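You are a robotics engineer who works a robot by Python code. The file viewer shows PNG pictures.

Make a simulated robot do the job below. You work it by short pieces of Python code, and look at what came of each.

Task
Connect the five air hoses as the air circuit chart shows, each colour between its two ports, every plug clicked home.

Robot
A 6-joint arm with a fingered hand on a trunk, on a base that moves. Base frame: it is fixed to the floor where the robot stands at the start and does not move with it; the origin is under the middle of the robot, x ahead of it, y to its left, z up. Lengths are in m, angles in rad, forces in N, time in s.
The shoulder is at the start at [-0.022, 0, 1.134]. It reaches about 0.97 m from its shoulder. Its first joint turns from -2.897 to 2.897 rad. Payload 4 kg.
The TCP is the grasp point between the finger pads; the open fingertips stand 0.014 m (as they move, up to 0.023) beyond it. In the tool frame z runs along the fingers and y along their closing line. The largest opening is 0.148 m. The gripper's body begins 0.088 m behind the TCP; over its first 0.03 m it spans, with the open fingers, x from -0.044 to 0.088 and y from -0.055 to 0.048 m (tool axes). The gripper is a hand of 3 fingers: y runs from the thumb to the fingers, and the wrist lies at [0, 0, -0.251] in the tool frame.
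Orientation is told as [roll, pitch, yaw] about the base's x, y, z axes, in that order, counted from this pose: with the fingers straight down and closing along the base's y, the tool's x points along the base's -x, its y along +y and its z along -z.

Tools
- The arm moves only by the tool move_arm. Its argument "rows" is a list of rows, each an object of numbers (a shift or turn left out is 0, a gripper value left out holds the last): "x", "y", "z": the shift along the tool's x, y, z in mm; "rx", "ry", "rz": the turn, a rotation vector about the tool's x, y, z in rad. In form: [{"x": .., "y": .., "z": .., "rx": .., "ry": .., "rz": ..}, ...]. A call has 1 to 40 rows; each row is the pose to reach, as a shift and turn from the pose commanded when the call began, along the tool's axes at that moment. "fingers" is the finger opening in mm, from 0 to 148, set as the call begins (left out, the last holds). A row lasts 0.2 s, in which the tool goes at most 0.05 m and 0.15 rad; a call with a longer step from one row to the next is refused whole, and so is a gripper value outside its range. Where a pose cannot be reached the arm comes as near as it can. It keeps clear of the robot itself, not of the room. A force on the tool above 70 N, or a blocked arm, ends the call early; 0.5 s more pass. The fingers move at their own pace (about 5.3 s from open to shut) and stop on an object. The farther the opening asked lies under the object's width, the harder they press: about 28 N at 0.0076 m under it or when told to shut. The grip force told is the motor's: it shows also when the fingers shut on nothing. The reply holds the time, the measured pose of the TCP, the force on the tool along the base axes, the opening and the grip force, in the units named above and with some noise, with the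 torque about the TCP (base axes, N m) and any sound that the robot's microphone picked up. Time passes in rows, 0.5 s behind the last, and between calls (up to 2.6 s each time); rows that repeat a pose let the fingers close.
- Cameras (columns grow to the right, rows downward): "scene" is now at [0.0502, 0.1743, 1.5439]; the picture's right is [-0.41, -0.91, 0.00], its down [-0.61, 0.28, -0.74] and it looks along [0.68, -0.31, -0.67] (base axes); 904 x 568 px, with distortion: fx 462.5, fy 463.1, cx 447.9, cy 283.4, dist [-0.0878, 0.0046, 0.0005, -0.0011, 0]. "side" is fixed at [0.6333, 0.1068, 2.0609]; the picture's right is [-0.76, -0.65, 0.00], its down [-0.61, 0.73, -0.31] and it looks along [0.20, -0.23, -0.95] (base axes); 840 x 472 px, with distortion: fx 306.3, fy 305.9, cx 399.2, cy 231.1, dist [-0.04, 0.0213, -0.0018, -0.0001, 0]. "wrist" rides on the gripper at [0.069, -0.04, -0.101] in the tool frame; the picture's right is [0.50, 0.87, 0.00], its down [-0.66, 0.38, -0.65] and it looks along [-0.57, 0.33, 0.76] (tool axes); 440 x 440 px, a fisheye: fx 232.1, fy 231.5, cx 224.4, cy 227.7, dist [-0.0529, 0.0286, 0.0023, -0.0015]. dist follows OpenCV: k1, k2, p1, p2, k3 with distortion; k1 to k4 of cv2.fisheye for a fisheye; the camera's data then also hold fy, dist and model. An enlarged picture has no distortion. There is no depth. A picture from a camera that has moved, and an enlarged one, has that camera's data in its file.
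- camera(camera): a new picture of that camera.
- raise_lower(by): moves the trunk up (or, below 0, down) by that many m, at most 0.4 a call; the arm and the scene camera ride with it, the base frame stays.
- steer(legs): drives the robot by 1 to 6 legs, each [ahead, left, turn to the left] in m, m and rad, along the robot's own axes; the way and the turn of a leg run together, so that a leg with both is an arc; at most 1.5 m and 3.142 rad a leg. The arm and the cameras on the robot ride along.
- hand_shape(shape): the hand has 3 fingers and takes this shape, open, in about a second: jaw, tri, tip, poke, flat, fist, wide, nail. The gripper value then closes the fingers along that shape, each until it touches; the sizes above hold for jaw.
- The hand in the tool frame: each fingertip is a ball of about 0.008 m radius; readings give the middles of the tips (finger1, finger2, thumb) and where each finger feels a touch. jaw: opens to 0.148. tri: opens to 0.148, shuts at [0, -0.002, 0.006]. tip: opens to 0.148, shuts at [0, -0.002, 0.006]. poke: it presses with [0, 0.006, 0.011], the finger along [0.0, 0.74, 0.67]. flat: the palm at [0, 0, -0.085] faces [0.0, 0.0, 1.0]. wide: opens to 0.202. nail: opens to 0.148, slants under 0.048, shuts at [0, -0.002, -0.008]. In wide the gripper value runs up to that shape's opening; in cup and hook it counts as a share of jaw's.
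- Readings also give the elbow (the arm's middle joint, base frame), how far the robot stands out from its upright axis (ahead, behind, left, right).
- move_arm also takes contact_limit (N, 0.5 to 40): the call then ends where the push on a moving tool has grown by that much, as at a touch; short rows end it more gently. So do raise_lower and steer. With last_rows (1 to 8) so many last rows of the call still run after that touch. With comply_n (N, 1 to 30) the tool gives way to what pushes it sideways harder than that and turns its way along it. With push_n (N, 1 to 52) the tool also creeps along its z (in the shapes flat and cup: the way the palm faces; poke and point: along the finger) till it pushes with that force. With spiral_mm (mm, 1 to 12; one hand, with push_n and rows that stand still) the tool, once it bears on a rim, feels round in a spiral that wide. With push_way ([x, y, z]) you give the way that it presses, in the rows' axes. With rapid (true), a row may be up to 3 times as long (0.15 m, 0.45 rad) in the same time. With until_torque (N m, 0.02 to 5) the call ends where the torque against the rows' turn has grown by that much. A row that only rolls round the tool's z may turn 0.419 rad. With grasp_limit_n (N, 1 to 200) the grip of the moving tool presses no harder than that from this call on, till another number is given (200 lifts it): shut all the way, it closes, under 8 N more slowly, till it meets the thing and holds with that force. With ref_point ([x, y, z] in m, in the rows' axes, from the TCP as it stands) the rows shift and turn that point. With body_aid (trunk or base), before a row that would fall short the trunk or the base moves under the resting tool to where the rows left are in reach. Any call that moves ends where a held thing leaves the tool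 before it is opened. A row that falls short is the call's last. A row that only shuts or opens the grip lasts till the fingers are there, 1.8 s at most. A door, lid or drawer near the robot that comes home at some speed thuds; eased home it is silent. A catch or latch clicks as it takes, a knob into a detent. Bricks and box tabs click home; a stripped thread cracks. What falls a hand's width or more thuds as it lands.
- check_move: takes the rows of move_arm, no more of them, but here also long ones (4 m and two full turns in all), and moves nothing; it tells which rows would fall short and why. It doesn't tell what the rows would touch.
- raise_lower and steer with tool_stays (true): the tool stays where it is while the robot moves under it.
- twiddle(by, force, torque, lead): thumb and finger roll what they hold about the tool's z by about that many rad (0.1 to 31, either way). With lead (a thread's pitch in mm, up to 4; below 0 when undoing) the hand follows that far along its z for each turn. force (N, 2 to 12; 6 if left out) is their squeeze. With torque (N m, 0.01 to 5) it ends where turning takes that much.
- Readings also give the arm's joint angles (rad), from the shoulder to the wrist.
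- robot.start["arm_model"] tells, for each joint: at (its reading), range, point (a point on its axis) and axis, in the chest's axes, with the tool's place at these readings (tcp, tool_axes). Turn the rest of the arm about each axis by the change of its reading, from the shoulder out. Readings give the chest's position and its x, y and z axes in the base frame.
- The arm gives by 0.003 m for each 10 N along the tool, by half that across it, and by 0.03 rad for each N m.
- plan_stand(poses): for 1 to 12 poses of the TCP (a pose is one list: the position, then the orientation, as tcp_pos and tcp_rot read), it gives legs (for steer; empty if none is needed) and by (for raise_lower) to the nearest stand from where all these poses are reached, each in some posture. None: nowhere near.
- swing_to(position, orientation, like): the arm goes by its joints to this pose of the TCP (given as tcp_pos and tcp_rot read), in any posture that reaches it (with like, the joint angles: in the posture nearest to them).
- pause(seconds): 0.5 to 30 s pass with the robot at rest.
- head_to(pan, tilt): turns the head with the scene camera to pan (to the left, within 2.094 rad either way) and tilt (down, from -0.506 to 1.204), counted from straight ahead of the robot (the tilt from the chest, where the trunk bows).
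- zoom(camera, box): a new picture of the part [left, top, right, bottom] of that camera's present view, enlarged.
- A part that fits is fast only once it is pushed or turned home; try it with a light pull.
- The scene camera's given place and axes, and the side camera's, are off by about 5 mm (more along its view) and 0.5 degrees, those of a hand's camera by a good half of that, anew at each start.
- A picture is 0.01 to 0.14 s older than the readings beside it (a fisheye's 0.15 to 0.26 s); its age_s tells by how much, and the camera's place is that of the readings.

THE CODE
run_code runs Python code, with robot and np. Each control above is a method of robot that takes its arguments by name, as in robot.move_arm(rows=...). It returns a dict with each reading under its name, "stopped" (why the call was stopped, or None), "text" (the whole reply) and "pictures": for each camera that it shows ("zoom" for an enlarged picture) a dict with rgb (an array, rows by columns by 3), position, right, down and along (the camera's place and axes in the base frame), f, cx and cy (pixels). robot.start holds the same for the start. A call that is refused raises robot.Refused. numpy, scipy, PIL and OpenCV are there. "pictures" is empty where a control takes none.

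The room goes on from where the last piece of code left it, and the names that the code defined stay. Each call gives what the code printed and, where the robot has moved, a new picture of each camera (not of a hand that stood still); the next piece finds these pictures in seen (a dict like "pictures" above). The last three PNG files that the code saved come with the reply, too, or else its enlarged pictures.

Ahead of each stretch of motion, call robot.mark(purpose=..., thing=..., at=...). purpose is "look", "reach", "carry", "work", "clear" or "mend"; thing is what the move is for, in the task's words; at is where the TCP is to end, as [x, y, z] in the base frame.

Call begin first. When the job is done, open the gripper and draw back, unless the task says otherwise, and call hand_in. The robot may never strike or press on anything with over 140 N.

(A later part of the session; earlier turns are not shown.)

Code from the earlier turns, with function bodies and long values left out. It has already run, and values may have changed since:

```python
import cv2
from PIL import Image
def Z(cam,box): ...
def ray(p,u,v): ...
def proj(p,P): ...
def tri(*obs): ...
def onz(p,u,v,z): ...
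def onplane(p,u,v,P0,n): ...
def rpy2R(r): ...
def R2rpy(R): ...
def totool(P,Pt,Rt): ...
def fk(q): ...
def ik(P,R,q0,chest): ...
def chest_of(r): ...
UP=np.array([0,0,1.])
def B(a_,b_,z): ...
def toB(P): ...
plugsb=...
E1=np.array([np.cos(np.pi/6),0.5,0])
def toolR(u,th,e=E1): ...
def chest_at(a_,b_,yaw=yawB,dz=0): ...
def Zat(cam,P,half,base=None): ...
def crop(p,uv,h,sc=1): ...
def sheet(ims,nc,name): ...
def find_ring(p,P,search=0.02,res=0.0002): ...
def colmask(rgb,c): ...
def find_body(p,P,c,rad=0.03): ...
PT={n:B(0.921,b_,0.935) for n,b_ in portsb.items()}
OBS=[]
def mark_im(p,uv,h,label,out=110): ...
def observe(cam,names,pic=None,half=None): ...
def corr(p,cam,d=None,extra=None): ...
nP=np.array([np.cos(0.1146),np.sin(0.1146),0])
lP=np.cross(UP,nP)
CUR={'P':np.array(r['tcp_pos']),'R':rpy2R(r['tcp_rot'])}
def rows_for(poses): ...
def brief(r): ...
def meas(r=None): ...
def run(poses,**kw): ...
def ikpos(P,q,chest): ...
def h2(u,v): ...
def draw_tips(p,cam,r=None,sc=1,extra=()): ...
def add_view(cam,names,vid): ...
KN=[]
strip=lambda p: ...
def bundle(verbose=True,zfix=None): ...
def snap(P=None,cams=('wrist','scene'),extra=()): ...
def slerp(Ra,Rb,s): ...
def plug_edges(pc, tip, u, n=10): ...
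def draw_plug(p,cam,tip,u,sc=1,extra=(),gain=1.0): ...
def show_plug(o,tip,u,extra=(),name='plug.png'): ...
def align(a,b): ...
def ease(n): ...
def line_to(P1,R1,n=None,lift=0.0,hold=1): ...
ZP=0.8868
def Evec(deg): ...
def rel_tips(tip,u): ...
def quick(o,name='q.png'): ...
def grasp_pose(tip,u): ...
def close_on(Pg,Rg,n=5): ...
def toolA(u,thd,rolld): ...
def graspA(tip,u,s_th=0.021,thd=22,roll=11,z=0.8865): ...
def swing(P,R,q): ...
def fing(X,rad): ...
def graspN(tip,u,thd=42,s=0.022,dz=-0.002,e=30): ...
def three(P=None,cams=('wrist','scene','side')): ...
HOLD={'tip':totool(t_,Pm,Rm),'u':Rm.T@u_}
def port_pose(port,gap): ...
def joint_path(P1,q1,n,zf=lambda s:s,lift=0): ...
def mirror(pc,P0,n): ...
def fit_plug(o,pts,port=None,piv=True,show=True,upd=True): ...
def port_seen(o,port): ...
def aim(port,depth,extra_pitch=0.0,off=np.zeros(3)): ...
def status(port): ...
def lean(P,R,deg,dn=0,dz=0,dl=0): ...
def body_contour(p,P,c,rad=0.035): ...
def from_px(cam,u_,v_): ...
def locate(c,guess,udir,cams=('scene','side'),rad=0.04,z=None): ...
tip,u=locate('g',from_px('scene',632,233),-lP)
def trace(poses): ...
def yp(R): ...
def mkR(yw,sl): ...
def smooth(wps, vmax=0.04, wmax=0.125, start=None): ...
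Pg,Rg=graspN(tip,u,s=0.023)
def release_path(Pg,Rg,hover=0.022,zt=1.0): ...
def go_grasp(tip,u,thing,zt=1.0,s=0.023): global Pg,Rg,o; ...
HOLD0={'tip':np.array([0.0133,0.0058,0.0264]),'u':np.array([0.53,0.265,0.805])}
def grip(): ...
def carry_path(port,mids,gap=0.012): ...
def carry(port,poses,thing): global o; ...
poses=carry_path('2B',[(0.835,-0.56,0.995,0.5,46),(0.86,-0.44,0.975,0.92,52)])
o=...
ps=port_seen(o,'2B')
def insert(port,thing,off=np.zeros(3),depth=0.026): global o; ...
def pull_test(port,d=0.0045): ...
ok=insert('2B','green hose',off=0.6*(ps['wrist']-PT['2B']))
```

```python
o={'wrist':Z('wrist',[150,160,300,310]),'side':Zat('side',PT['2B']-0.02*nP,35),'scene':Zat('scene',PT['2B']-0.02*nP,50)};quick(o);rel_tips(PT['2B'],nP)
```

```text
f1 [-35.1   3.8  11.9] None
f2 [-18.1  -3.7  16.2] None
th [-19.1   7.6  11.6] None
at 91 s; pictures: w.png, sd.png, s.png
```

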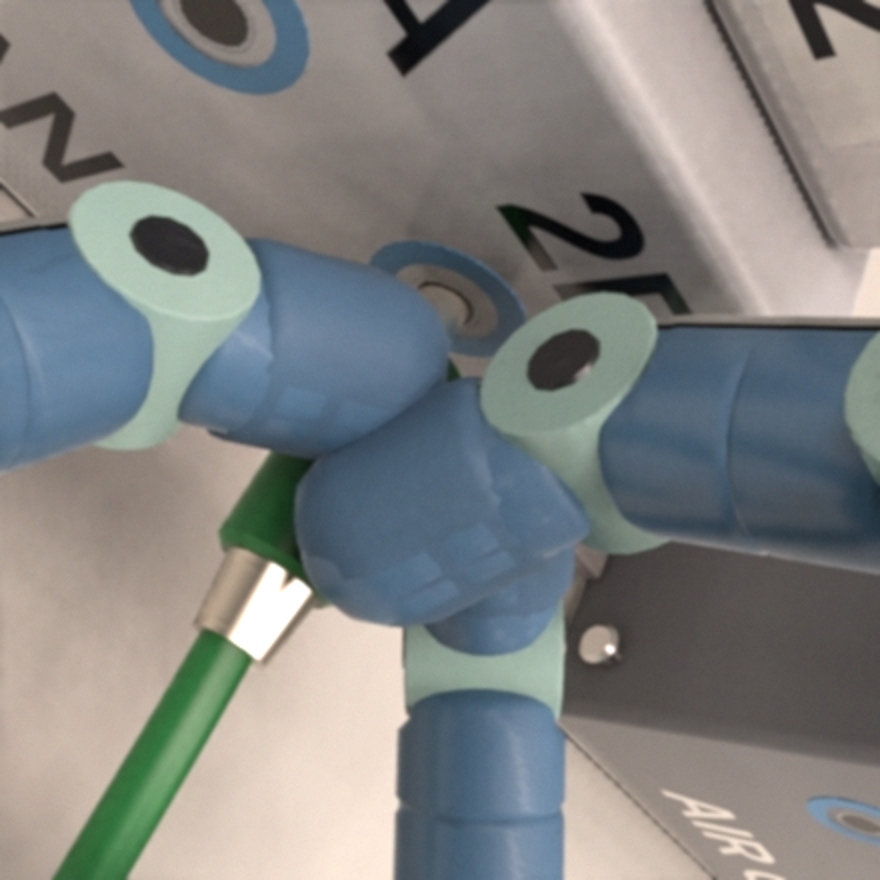

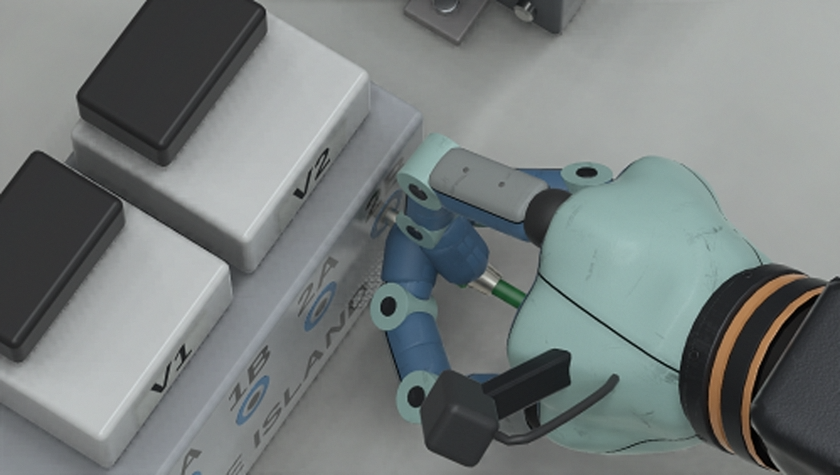

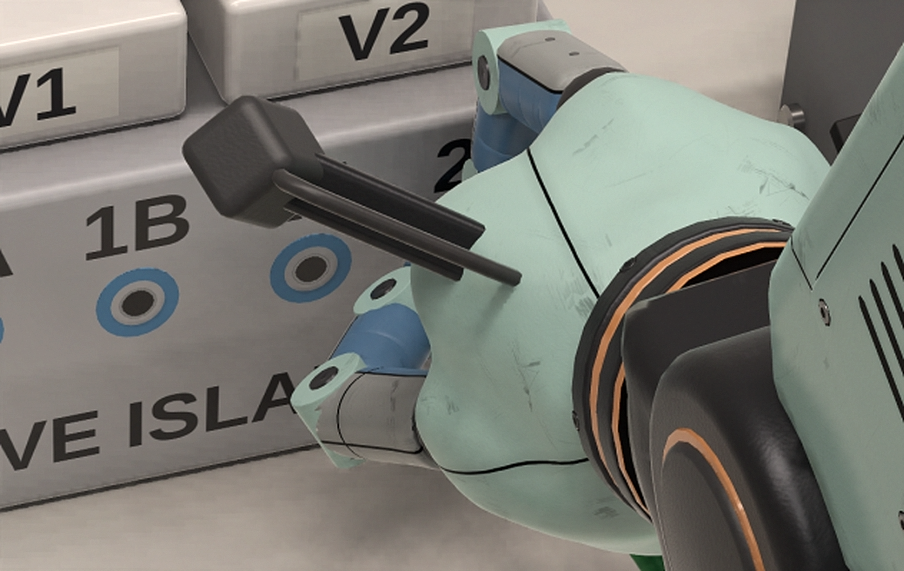

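```python
X,e_=tri((corr(o['wrist'],'wrist'),*h2(228,640)),(corr(o['side'],'side'),497,288));print(np.round([(X-PT['2B'])@v*1000 for v in(nP,lP,UP)],1),e_)
Pm,Rm=meas();R_0=CUR['R']
robot.mark(purpose='mend',thing='green hose',at=(Pm-0.016*nP).tolist())
r=run([(Pm+0.002*UP,R_0),(Pm+0.007*UP,R_0),(Pm+0.009*UP-0.006*nP,R_0),(Pm+0.009*UP-0.013*nP,R_0)])
r=run([(Pm+0.009*UP-0.017*nP,R_0)]*4,fingers=25)
o={'wrist':Z('wrist',[150,160,300,310]),'side':Zat('side',PT['2B']-0.02*nP,35)};quick(o);rel_tips(PT['2B'],nP)
```

```text
[-43.8   1.8  -2. ] [0.0017, 0.0017]
t: 92.0 | tcp_pos: [0.9635, -0.2746, 0.9498] | tcp_rot: [0.75, 0.88, -2.206] | contact_force: [-0.4, 0.8, -0.8] | wrist_torque: [0.02, -0.03, -0.03] | width: 0.0001 | gripper_force: 8.2 | fingertips: [[-0.0063, -0.004, -0.0182], [-0.0037, 0.0052, -0.0073], [0.0005, -0.0071, -0.0067]] | joint angles: [0.168, 0.756, 0.0, 1.733, -0.19, -0.56, 1.19] | joints allow a turn about the tool's z of: [1.745, -4.189] | chest position: [0.1913, -0.2657, 1.1387] | stopped in row 3: the held thing left the tool; the commanded pose is now the measured one
  err mm [14.4569  1.1786 -1.7   ] rot [-0.0021  0.0033 -0.0011]
t: 93.2 | tcp_pos: [0.944, -0.2803, 0.9513] | tcp_rot: [0.752, 0.879, -2.203] | contact_force: [-0.1, -0.3, 0.6] | mean force: [-0.26, -0.12, -0.12] | wrist_torque: [0.02, 0.02, 0.03] | width: 0.0246 | gripper_force: 0.1 | fingertips: [[0.0173, 0.0104, -0.0077], [-0.0184, 0.0097, -0.0085], [0.0009, -0.0209, -0.0081]] | joint angles: [0.176, 0.723, 0.0, 1.805, -0.195, -0.6, 1.185] | joints allow a turn about the tool's z of: [1.745, -4.189] | chest position: [0.1914, -0.2657, 1.1388]
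  err mm [-1.5819 -2.1837 -0.2   ] rot [-0.0037  0.0029  0.0004]
f1 [-23.3  -2.1  39.3] None
f2 [-39.6 -18.2  11.9] None
th [-36.3  17.8  13.2] None
at 93 s; pictures: scene, wrist, side, w.png, sd.png
```

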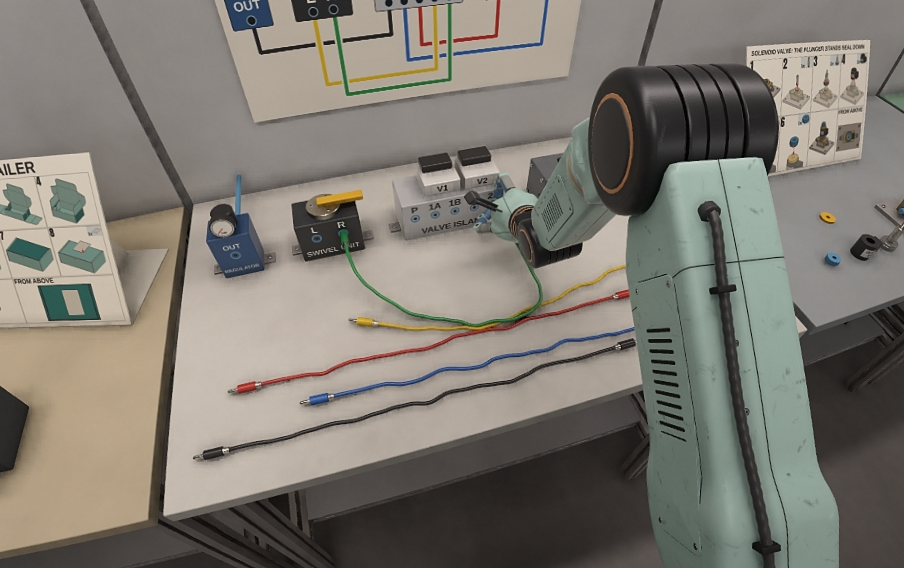

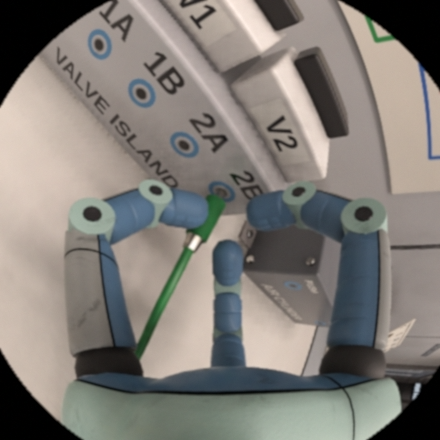

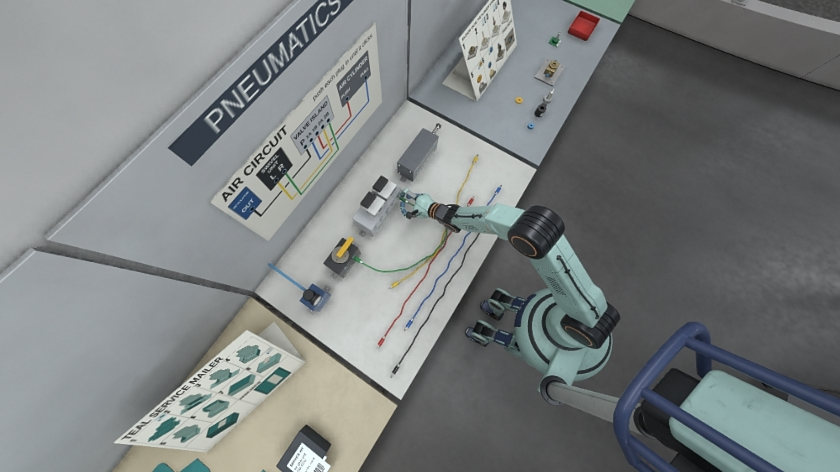

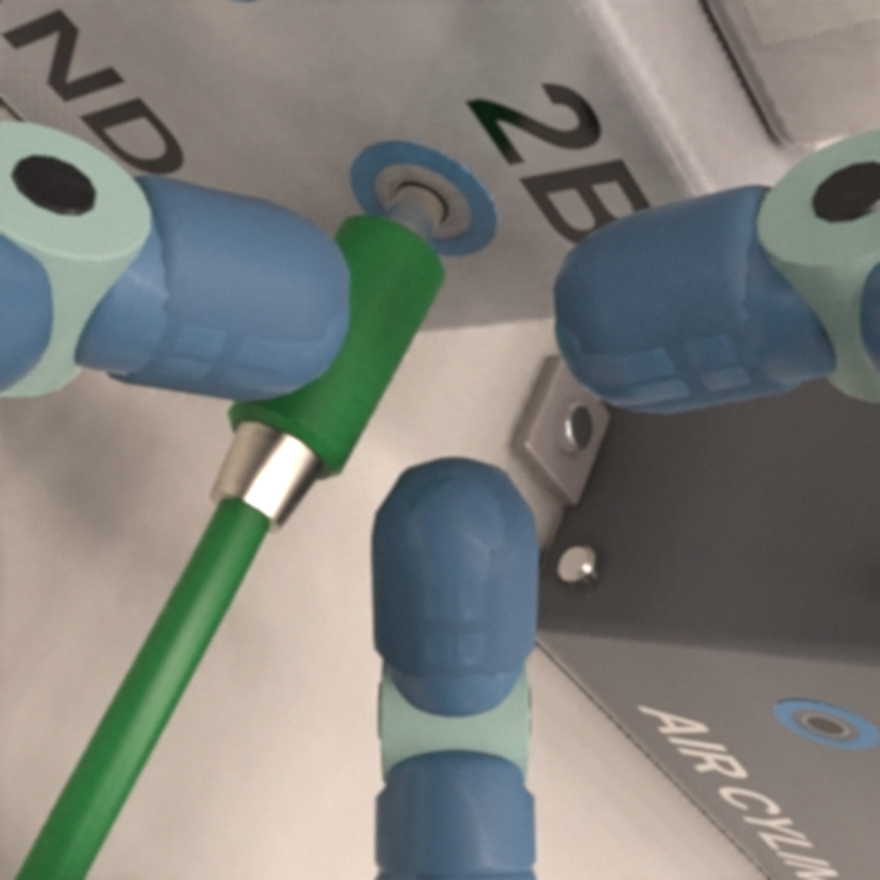

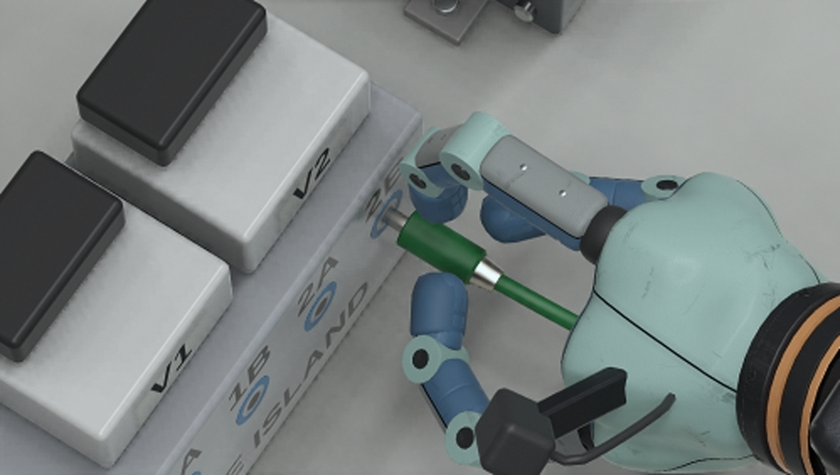

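```python
Pm,Rm=meas();P0,R_0=CUR['P'],CUR['R']
P1=P0+0.005*nP-0.018*UP+0.0008*lP
r=run(line_to(P1,R_0,n=4,hold=0));rel_tips(PT['2B'],nP)
r=run([(P1,R_0)]*7,fingers=0,grasp_limit_n=7);rel_tips(PT['2B'],nP);status('2B')
o=three(cams=('wrist','side'));show_plug(o,PT['2B']+0.008*nP,nP,extra=[PT['2B']])
```

```text
t: 94.5 | tcp_pos: [0.9505, -0.277, 0.9319] | tcp_rot: [0.749, 0.88, -2.205] | contact_force: [-0.3, 0.3, -0.3] | wrist_torque: [0.0, 0.0, 0.0] | width: 0.0251 | gripper_force: 0.1 | fingertips: [[0.0173, 0.0104, -0.0077], [-0.0184, 0.0097, -0.0085], [0.0009, -0.0209, -0.0081]] | joint angles: [0.173, 0.771, 0.0, 1.773, -0.182, -0.618, 1.175] | joints allow a turn about the tool's z of: [1.745, -4.189] | chest position: [0.1914, -0.2658, 1.1388]
  err mm [ 0.2604 -0.4567 -1.6   ] rot [-0.0017  0.0038  0.0007]
f1 [-16.4   0.4  19.9] None
f2 [-32.8 -15.6  -7.6] None
th [-29.5  20.4  -6.1] None
t: 96.8 | tcp_pos: [0.9508, -0.2776, 0.9329] | tcp_rot: [0.751, 0.881, -2.202] | contact_force: [0.6, -1.0, 3.0] | mean force: [0.42, -0.27, 1.89] | wrist_torque: [-0.03, -0.05, 0.01] | width: 0.0132 | gripper_force: 6.8 | fingertips: [[0.0118, 0.0064, -0.0083], [-0.0147, 0.0087, -0.0078], [0.0, -0.0127, -0.0081]] | touch: [[0.0061, 0.0047, -0.0018], [-0.0101, 0.0038, -0.0097], [-0.0029, -0.0076, -0.0092]] | joint angles: [0.173, 0.771, 0.0, 1.773, -0.183, -0.621, 1.176] | joints allow a turn about the tool's z of: [1.745, -4.189] | chest position: [0.1913, -0.2658, 1.1388]
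  err mm [ 0.487  -1.0881 -0.6   ] rot [-0.0017  0.0022  0.0021]
f1 [-19.9   0.7  15.2] [-16.9  -0.7   7. ]
f2 [-30.5 -13.7  -4.5] [-31.   -7.1  -2.2]
th [-28.2  12.1  -2.3] [-29.5   6.3  -1.8]
nominal tip-port [11.2  1.7 -0.5] force n,l,z [ 0.4 -0.3  1.9]
at 97 s; pictures: scene, wrist, side, plug.png
```

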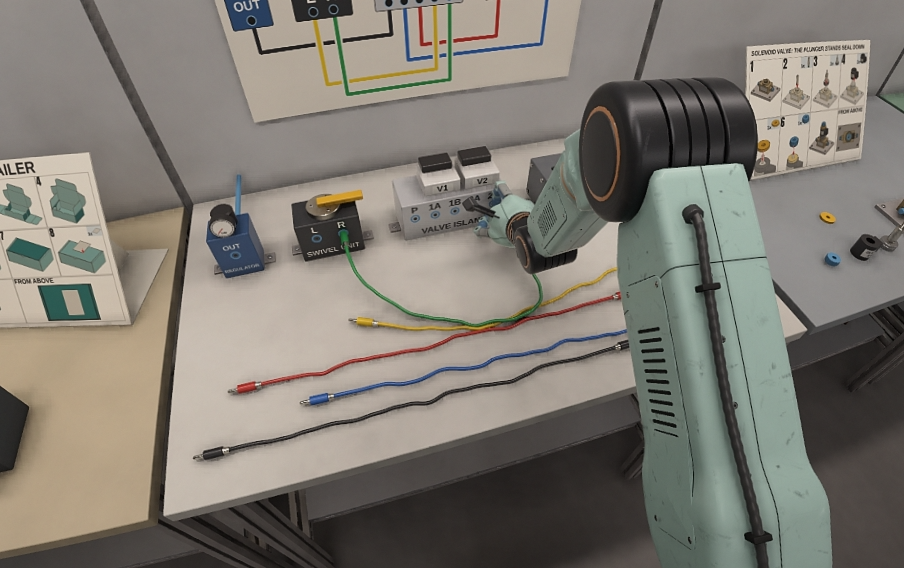

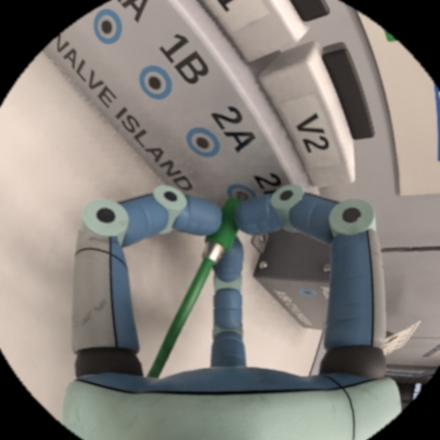

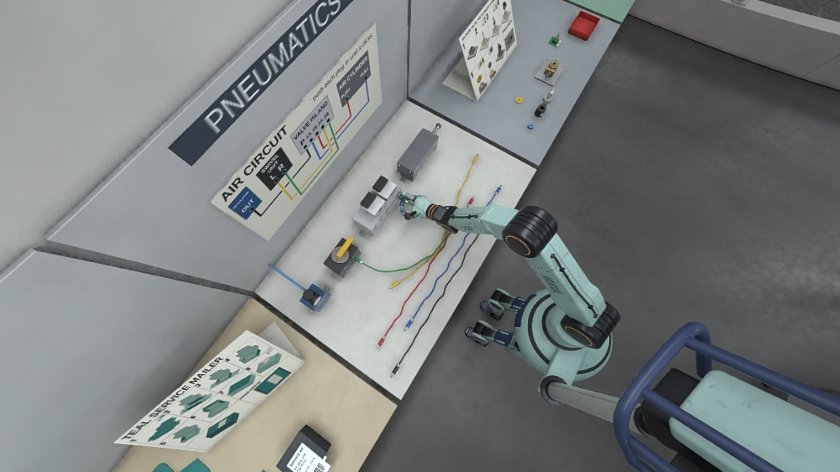

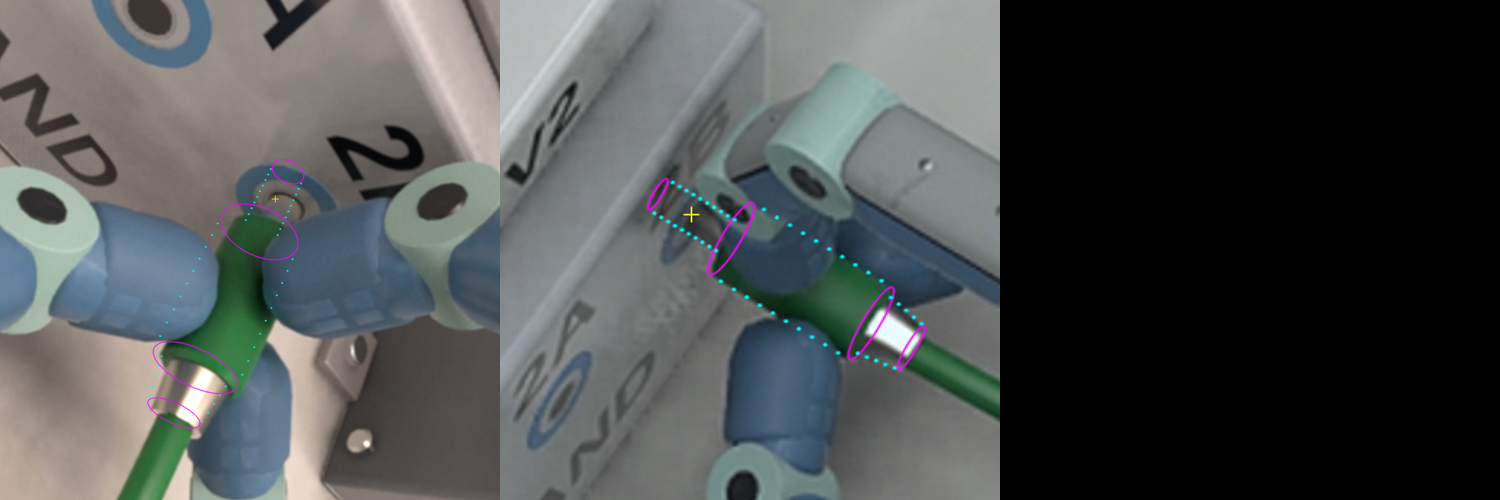

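```python
P0,R_0=CUR['P'],CUR['R']
r=run([lean(P0,R_0,a_,d,-0.0003*a_/2) for a_,d in [(3,0),(6,0.001),(8,0.003),(8,0.007),(8,0.011),(8,0.0145)]],grasp_limit_n=200)
status('2B');rel_tips(PT['2B'],nP)
o=three(cams=('wrist','side'));show_plug(o,PT['2B']+0.016*nP,nP,extra=[PT['2B']],name='home.png')
if 'snap' in r['text']: pull_test('2B')
```

```text
t: 98.3 | tcp_pos: [0.9559, -0.2767, 0.9339] | tcp_rot: [0.943, 0.972, -2.048] | contact_force: [-16.7, -1.1, 7.5] | wrist_torque: [-0.04, -0.02, 0.08] | width: 0.0122 | gripper_force: 28.3 | fingertips: [[0.0093, 0.0052, -0.0092], [-0.013, 0.0079, -0.01], [-0.0002, -0.0119, -0.0099]] | touch: [[0.0044, 0.0037, -0.0034], [-0.0088, 0.0034, -0.0079], [-0.0026, -0.0079, -0.0061]] | joint angles: [0.173, 0.836, 0.0, 1.773, -0.159, -0.827, 1.157] | joints allow a turn about the tool's z of: [1.745, -4.189] | chest position: [0.1898, -0.2668, 1.139]
  err mm [-7.8672 -0.7404  0.8719] rot [-0.0015 -0.0048  0.0021]
nominal tip-port [16.1  2.1  4.9] force n,l,z [-16.7   0.8   7.5]
f1 [-18.8   1.   13.5] [-15.   -0.3   6.9]
f2 [-26.2 -11.8  -3.4] [-23.4  -5.9  -2.7]
th [-24.4  11.7  -1.9] [-21.1   6.8  -3.3]
at 98 s; pictures: scene, wrist, side, home.png
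```

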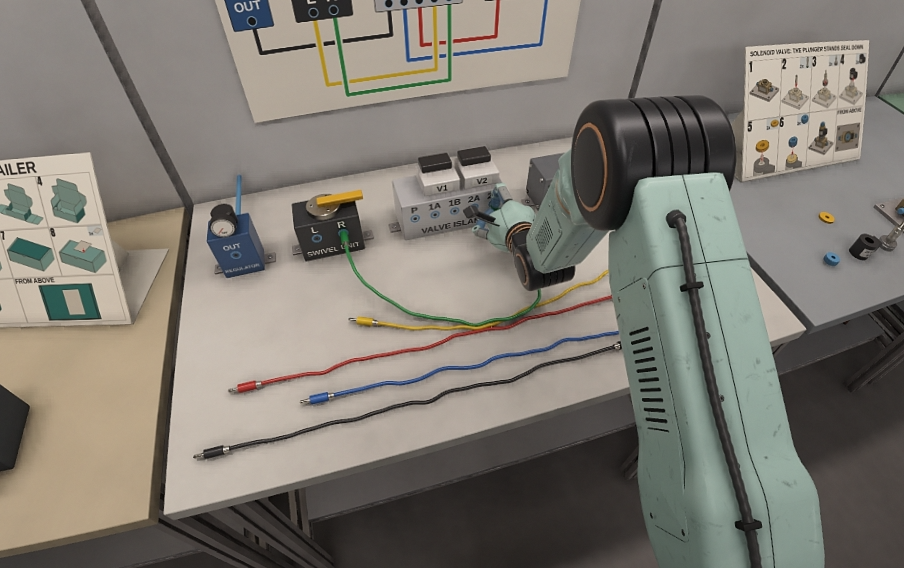

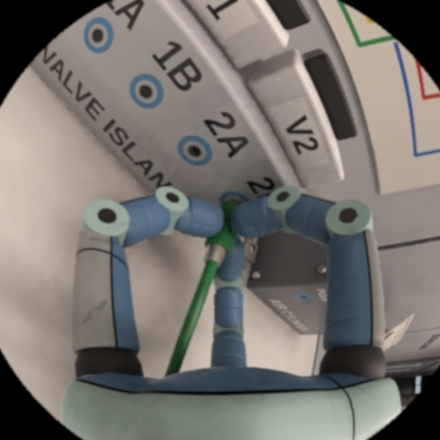

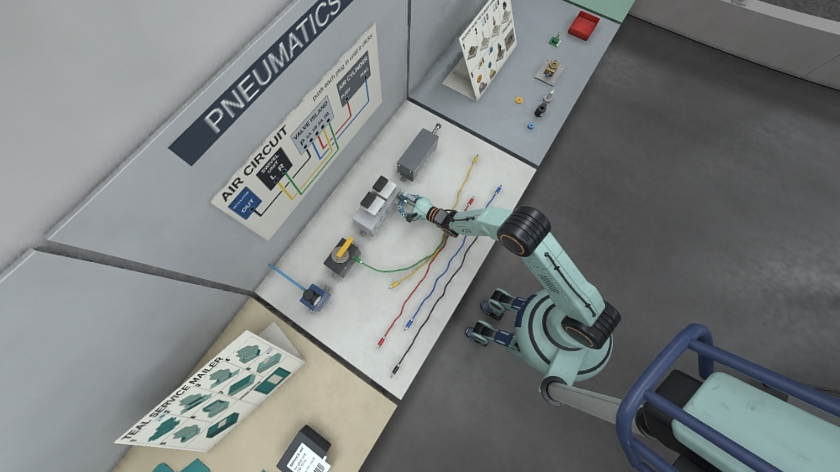

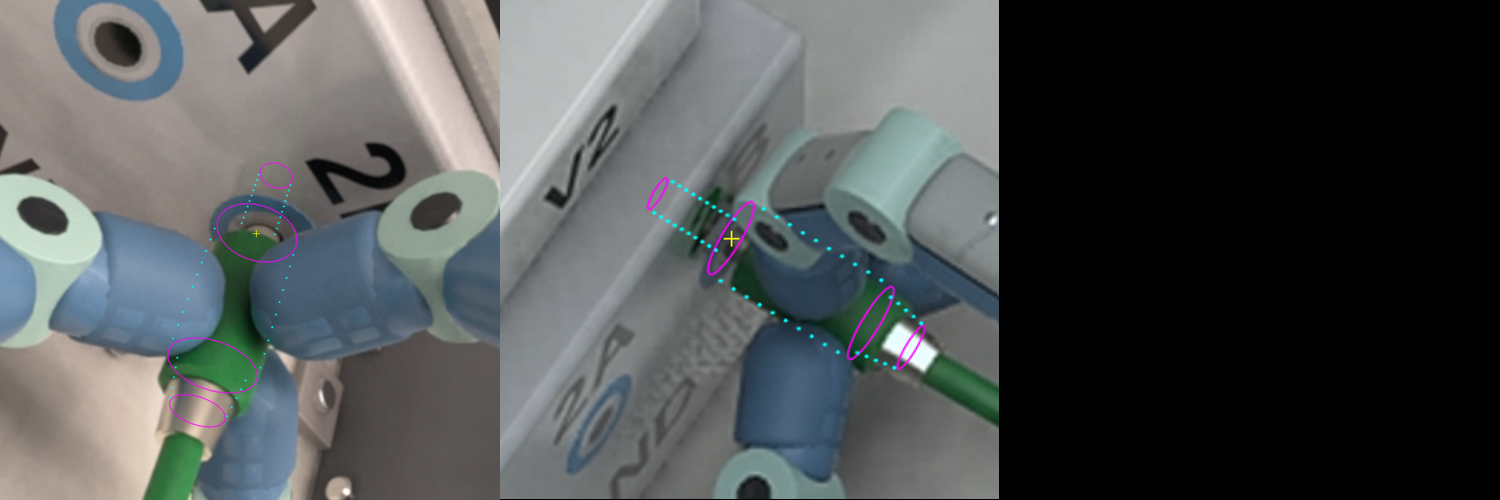

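```python
P0,R_0=CUR['P'],CUR['R']
r=run([lean(P0,R_0,0,d,dz) for d,dz in [(0.001,0.002),(0.003,0.0025),(0.004,0.0025)]])
status('2B');rel_tips(PT['2B'],nP)
o=three(cams=('wrist','side'));show_plug(o,PT['2B']+0.016*nP,nP,extra=[PT['2B']],name='home.png')
if 'snap' in r['text']: pull_test('2B')
```

```text
t: 99.0 | tcp_pos: [0.9605, -0.2751, 0.9361] | tcp_rot: [0.937, 0.969, -2.051] | contact_force: [-14.1, -1.2, 3.8] | wrist_torque: [0.01, -0.02, 0.08] | width: 0.0126 | gripper_force: 27.5 | fingertips: [[0.0093, 0.0052, -0.0092], [-0.013, 0.0079, -0.01], [-0.0002, -0.0119, -0.0099]] | touch: [[0.0042, 0.0035, -0.0024], [-0.0094, 0.0046, -0.0079], [-0.0031, -0.0082, -0.0061]] | joint angles: [0.173, 0.838, 0.0, 1.759, -0.161, -0.812, 1.159] | joints allow a turn about the tool's z of: [1.745, -4.189] | chest position: [0.1899, -0.2664, 1.1383] | heard: snap
  err mm [-7.1097  0.3198  0.5719] rot [-0.0026 -0.0004  0.004 ]
nominal tip-port [20.9  3.2  7. ] force n,l,z [-14.1   0.4   3.8]
f1 [-13.9   2.1  15.8] [-9.4  0.8  8.5]
f2 [-21.5 -10.7  -1.1] [-18.7  -6.2  -0.4]
th [-19.6  12.7   0.4] [-16.5   7.9  -1.6]
t: 99.9 | tcp_pos: [0.9582, -0.2757, 0.9362] | tcp_rot: [0.944, 0.975, -2.043] | contact_force: [6.6, 0.5, 4.1] | wrist_torque: [0.02, -0.03, 0.05] | width: 0.0105 | gripper_force: 27.4 | fingertips: [[0.0103, 0.0045, -0.0098], [-0.0127, 0.0082, -0.0093], [0.0003, -0.0128, -0.0093]] | touch: [[0.0037, 0.004, -0.0023], [-0.0092, 0.0038, -0.0083], [-0.0025, -0.0071, -0.0064]] | joint angles: [0.175, 0.831, 0.0, 1.775, -0.161, -0.829, 1.157] | joints allow a turn about the tool's z of: [1.745, -4.014] | chest position: [0.1933, -0.2652, 1.138]
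  err mm [ 2.1463 -0.054   0.6719] rot [ 0.0009 -0.0067  0.0062]
nominal tip-port [18.5  2.9  7.3] force n,l,z [ 6.6 -0.3  4.1]
at 100 s; pictures: scene, wrist, side, home.png, plug.png
```

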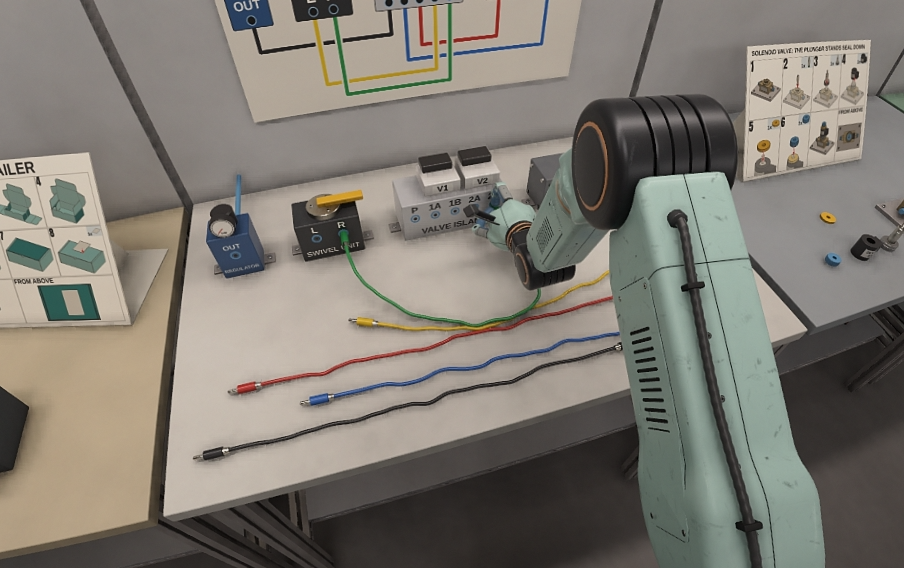

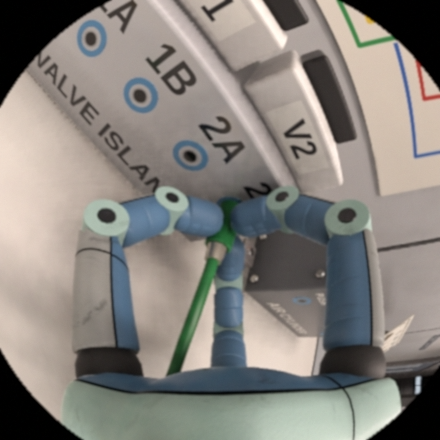

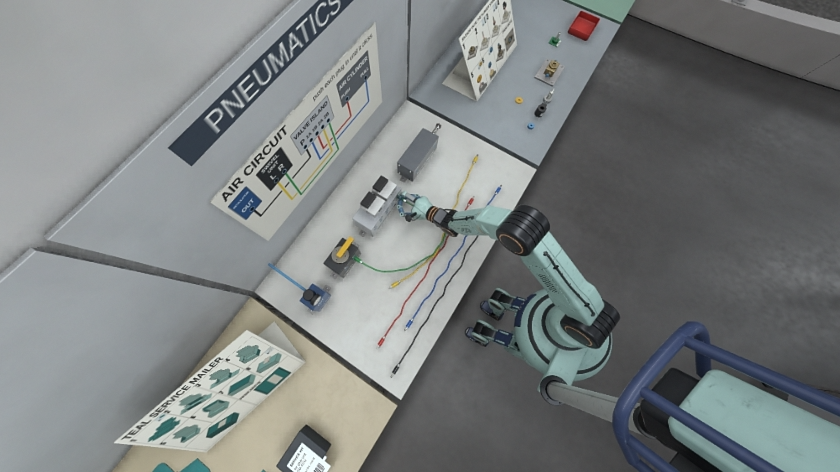

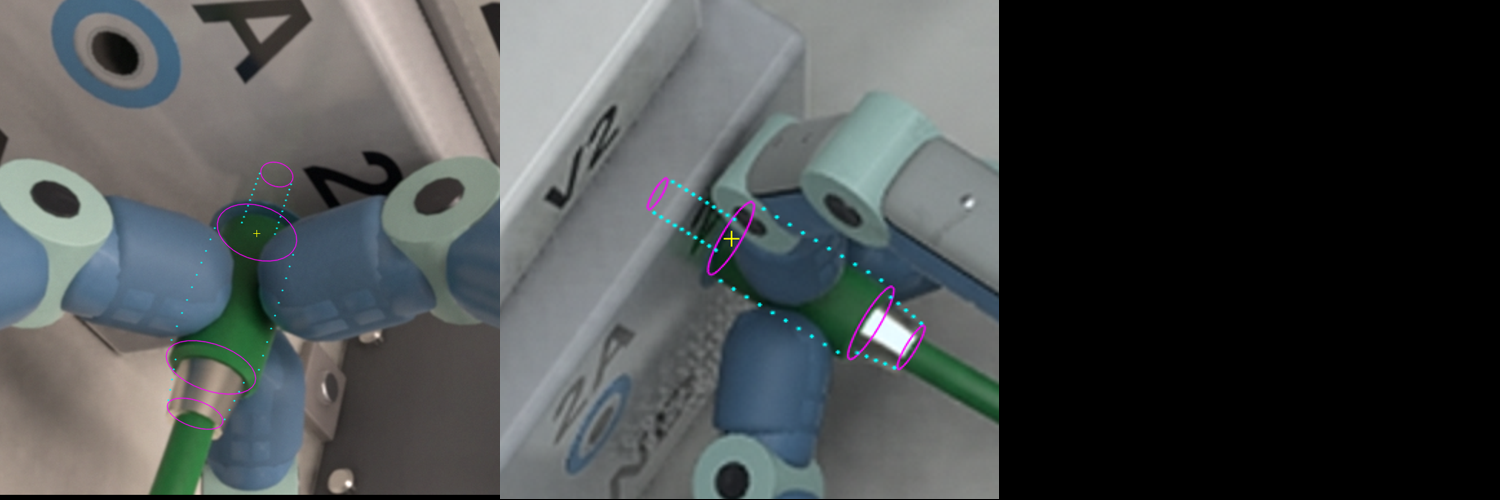

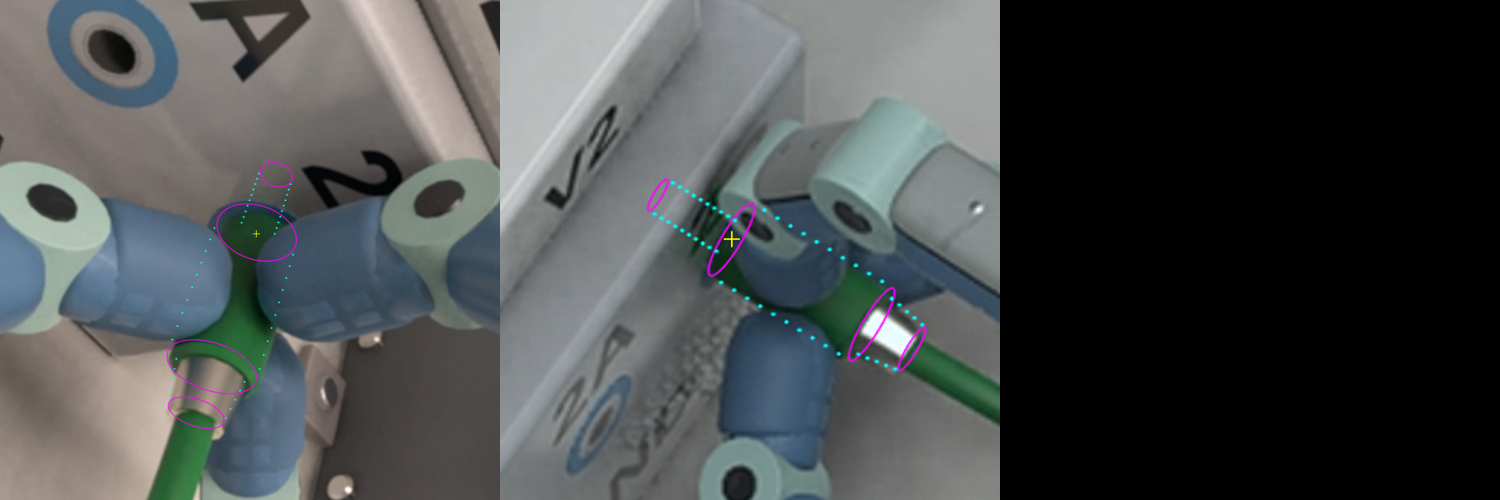

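```python
def release_path(Pg,Rg,hover=0.022,zt=1.0):
    P0,R_0=meas()[0],CUR['R'];y0,s0=yp(R_0);y1,s1=yp(Rg)
    a_=[(P0-0.003*nP,R_0),(P0-0.006*nP,R_0),(P0-0.009*nP+0.002*UP,R_0)]
    Pu=P0-0.03*nP;Pu[2]=zt-0.012
    Pm_=(Pu+Pg)/2;Pm_[2]=zt
    return a_+smooth([(Pu,mkR(y0+0.04*(y1-y0),s0-0.04)),(Pm_,mkR(y0+0.55*(y1-y0),np.radians(56))),(Pg+0.06*UP,mkR(y0+0.97*(y1-y0),s1+0.02)),(Pg+hover*UP,Rg)],start=a_[-1])
tip,u=locate('y',from_px('scene',364,321),lP)
Pg,Rg=graspN(tip,u,s=0.023);trace(release_path(Pg,Rg))
Image.fromarray(Z('side',[330,190,490,320])['rgb']).save('sd.png')
```

```text
scene [ 0.7495 -0.0926  0.8868] dir deg 64.4 fit mm 0.16
side [ 0.7502 -0.0923  0.8868] dir deg 63.8 fit mm 0.19
rows 17 ok True q end [-0.09  0.64  0.    1.87 -1.69 -0.61  1.87] max dq [0.06 0.09 0.   0.05 0.18 0.05 0.09] q5 -0.84 -0.61 step 0.04 0.124
at 100 s; pictures: loc.png, sd.png
```

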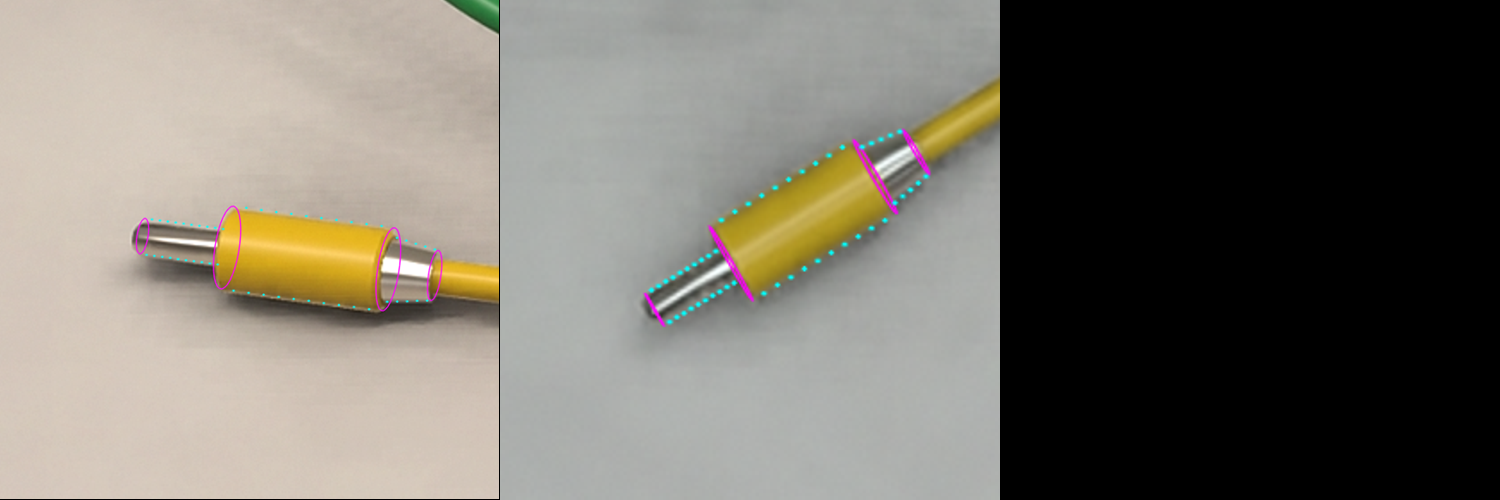

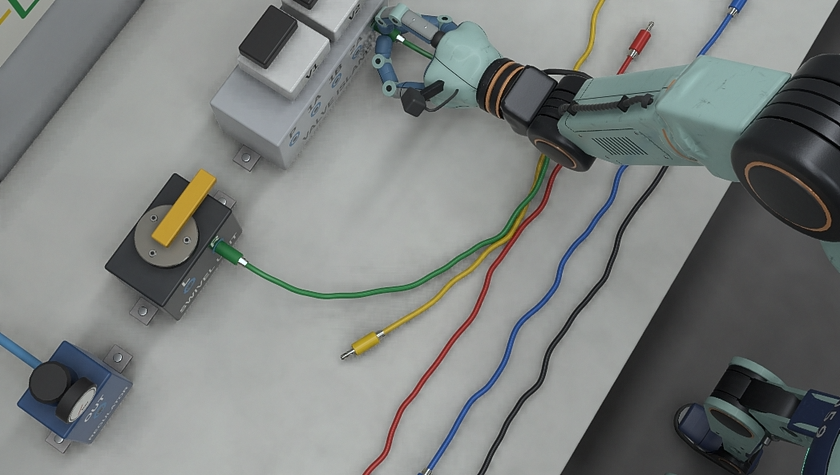

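```python
def hose_points(c,C,half=0.09,zmax=0.075,pics=None,cams=('scene','side')):
    pics=pics or {cam:Zat(cam,C,{'scene':130,'side':75}[cam]) for cam in cams}
    g=np.arange(-half,half,0.0015);zz=np.arange(0.8828,0.88+zmax,0.0015)
    G=np.stack(np.meshgrid(C[0]+g,C[1]+g,zz,indexing='ij'),-1).reshape(-1,3);ok=np.ones(len(G),bool)
    for cam,p in pics.items():
        pc=corr(p,cam);m=colmask(p['rgb'],c).astype(np.uint8);sc=p['f']/((C-pc['position'])@pc['along'])
        dt=cv2.distanceTransform(m,cv2.DIST_L2,3);uv=np.round(proj(pc,G)).astype(int)
        ins=(uv[:,0]>=0)&(uv[:,0]<m.shape[1])&(uv[:,1]>=0)&(uv[:,1]<m.shape[0]);v=np.zeros(len(G));v[ins]=dt[uv[ins,1],uv[ins,0]]
        ok&=v>0.0018*sc
    return G[ok],pics
def finger_pts(P,R,w=24):
    d=(w-24)/2;out={}
    for nm,rad in [('f1',E1),('f2',np.array([-0.866,0.5,0])),('th',np.array([0,-1.,0]))]:
        ch_=[(20.5+d,-5.5),(41+d,-13),(59+0.6*d,-43),(35,-90)];pts=[]
        for (r0,z0),(r1,z1) in zip(ch_,ch_[1:]):
            for t in np.linspace(0,1,8):pts.append(P+R@(rad*(r0+t*(r1-r0))+np.array([0,0,z0+t*(z1-z0)]))/1000)
        out[nm]=np.array(pts)
    return out
def clearance(tip,u,cols,P,R,w=24):
    F=np.stack([u,np.cross(UP,u),UP],1);pics=None;H={}
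    for c in cols:
        G,pics=hose_points(c,tip-0.05*u,pics=pics);H[c]=G
        if not len(G):print(c,'none');continue
        for nm,pts in finger_pts(P,R,w).items():
            D=np.linalg.norm(pts[:,None]-G[None],axis=2);i,j=np.unravel_index(D.argmin(),D.shape)
            if D.min()<0.025:print(c,nm,'gap mm',round(D.min()*1000-10,1),'finger',((pts[i]-tip)@F*1000).round(0),'hose',((G[j]-tip)@F*1000).round(0))
        L=(G-tip)@F*1000
        print(c,[(s_,L[np.abs(L[:,0]-s_)<2][:,1:].mean(0).round(0).tolist()) for s_ in range(-110,11,15) if (np.abs(L[:,0]-s_)<2).any()])
    return H
H=clearance(tip,u,'gr',Pg,Rg)
```

```text
g f2 gap mm -7.7 finger [-65. -42.   6.] hose [-66. -42.   8.]
g [(-110, [-26.0, 2.0]), (-95, [-29.0, 5.0]), (-80, [-35.0, 9.0]), (-65, [-41.0, 13.0]), (-50, [-45.0, 17.0]), (-35, [-53.0, 20.0]), (-20, [-59.0, 26.0]), (-5, [-71.0, 29.0])]
r th gap mm 7.1 finger [-76.  49.  13.] hose [-78.  59.  -1.]
r [(-110, [45.0, -3.0]), (-95, [52.0, -3.0]), (-80, [58.0, -3.0]), (-65, [63.0, -3.0]), (-50, [69.0, -4.0]), (-35, [75.0, -3.0]), (-20, [83.0, -3.0]), (-5, [94.0, -3.0])]
at 100 s; pictures: 342_zoom.png, 343_zoom.png
```

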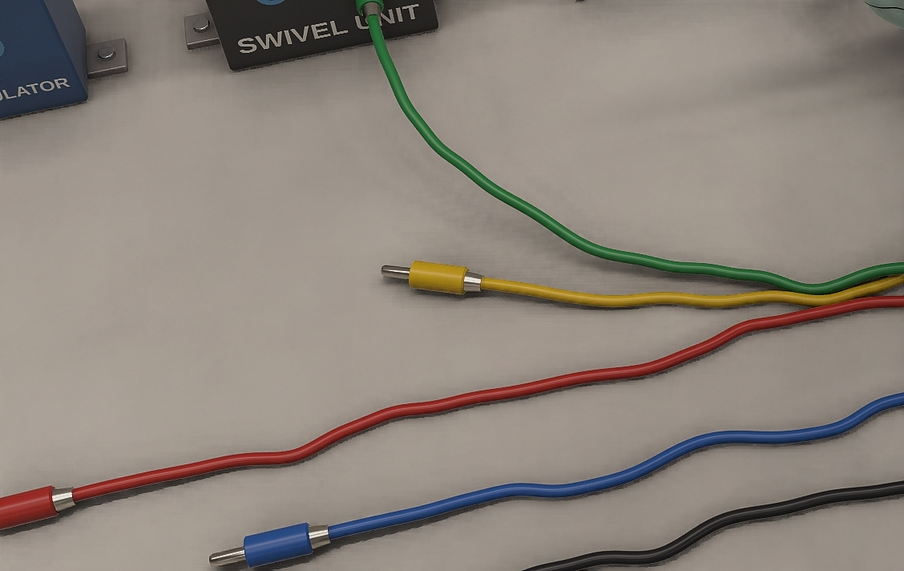

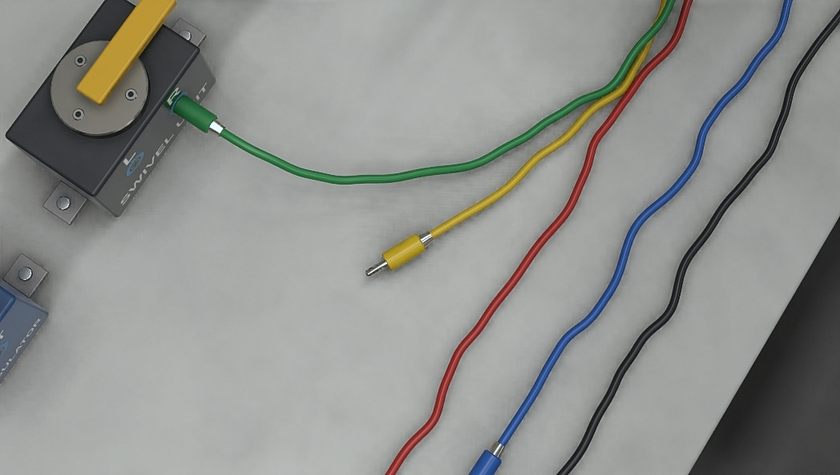

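```python
def go_grasp(tip,u,thing,zt=1.0,s=0.023,fwd=0.0,lat=0.0,w=24):
    global Pg,Rg,o
    Pg,Rg=graspN(tip,u,s=s);l_=np.cross(UP,u)
    Pg=Pg+UP*(w-24)/4000*np.sin(np.radians(42))
    poses=release_path(Pg+fwd*u+lat*l_,Rg,zt=zt)+[(Pg+h*UP+fwd*f_*u+lat*g_*l_,Rg) for h,f_,g_ in [(0.014,0.9,0.6),(0.008,0.65,0.1),(0.004,0.3,0),(0.002,0,0),(0,0,0)]]
    assert trace(poses)
    robot.mark(purpose='clear',thing=thing[0],at=poses[5][0].tolist())
    r=run(poses[:6],fingers=w)
    assert not r['stopped']
    robot.mark(purpose='reach',thing=thing[1],at=Pg.tolist())
    r=run(poses[6:])
    rel_tips(tip,u);o=three();show_plug(o,tip,u)
    return r
r=go_grasp(tip,u,('green hose','yellow hose'),fwd=0.012,lat=0.010)
```

```text
rows 23 ok True q end [-0.09  0.68  0.    1.86 -1.64 -0.6   1.8 ] max dq [0.06 0.08 0.   0.05 0.16 0.05 0.09] q5 -0.84 -0.59 step 0.038 0.117
t: 101.6 | tcp_pos: [0.9162, -0.2706, 0.9903] | tcp_rot: [0.862, 0.917, -2.006] | contact_force: [-0.1, -0.1, 0.0] | wrist_torque: [-0.02, -0.01, -0.01] | width: 0.0248 | gripper_force: 0.1 | fingertips: [[0.0168, 0.0097, -0.0083], [-0.0172, 0.0093, -0.0089], [0.0005, -0.0201, -0.0085]] | joint angles: [0.216, 0.628, 0.0, 1.936, -0.372, -0.737, 1.246] | joints allow a turn about the tool's z of: [1.745, -4.189] | chest position: [0.192, -0.267, 1.1379]
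  err mm [-0.6089  0.2812 -1.5199] rot [-0.0029 -0.0005  0.0016]
t: 105.3 | tcp_pos: [0.7547, -0.0023, 0.8915] | tcp_rot: [0.42, 0.621, -1.245] | contact_force: [-0.9, 1.2, 6.4] | wrist_torque: [-0.09, 0.2, -0.02] | width: 0.0237 | gripper_force: 0.0 | fingertips: [[0.0168, 0.0097, -0.0083], [-0.0174, 0.0103, -0.008], [-0.0001, -0.0184, -0.0098]] | touch: [-, [-0.0404, 0.0177, -0.0084], [-0.0052, -0.0429, -0.0072]] | joint angles: [-0.089, 0.682, 0.0, 1.857, -1.644, -0.604, 1.812] | joints allow a turn about the tool's z of: [1.222, -4.712] | chest position: [0.1917, -0.267, 1.1379]
  err mm [-1.0513 -0.0781  1.6437] rot [ 0.002   0.0033 -0.0005]
f1 [-21.    0.8  23.9] None
f2 [-42.5 -16.7   3.9] [-54.9 -34.6  -6.7]
th [-43.3  16.8   5.8] [-53.9  35.5  -7.2]
at 105 s; pictures: scene, wrist, side, plug.png
```

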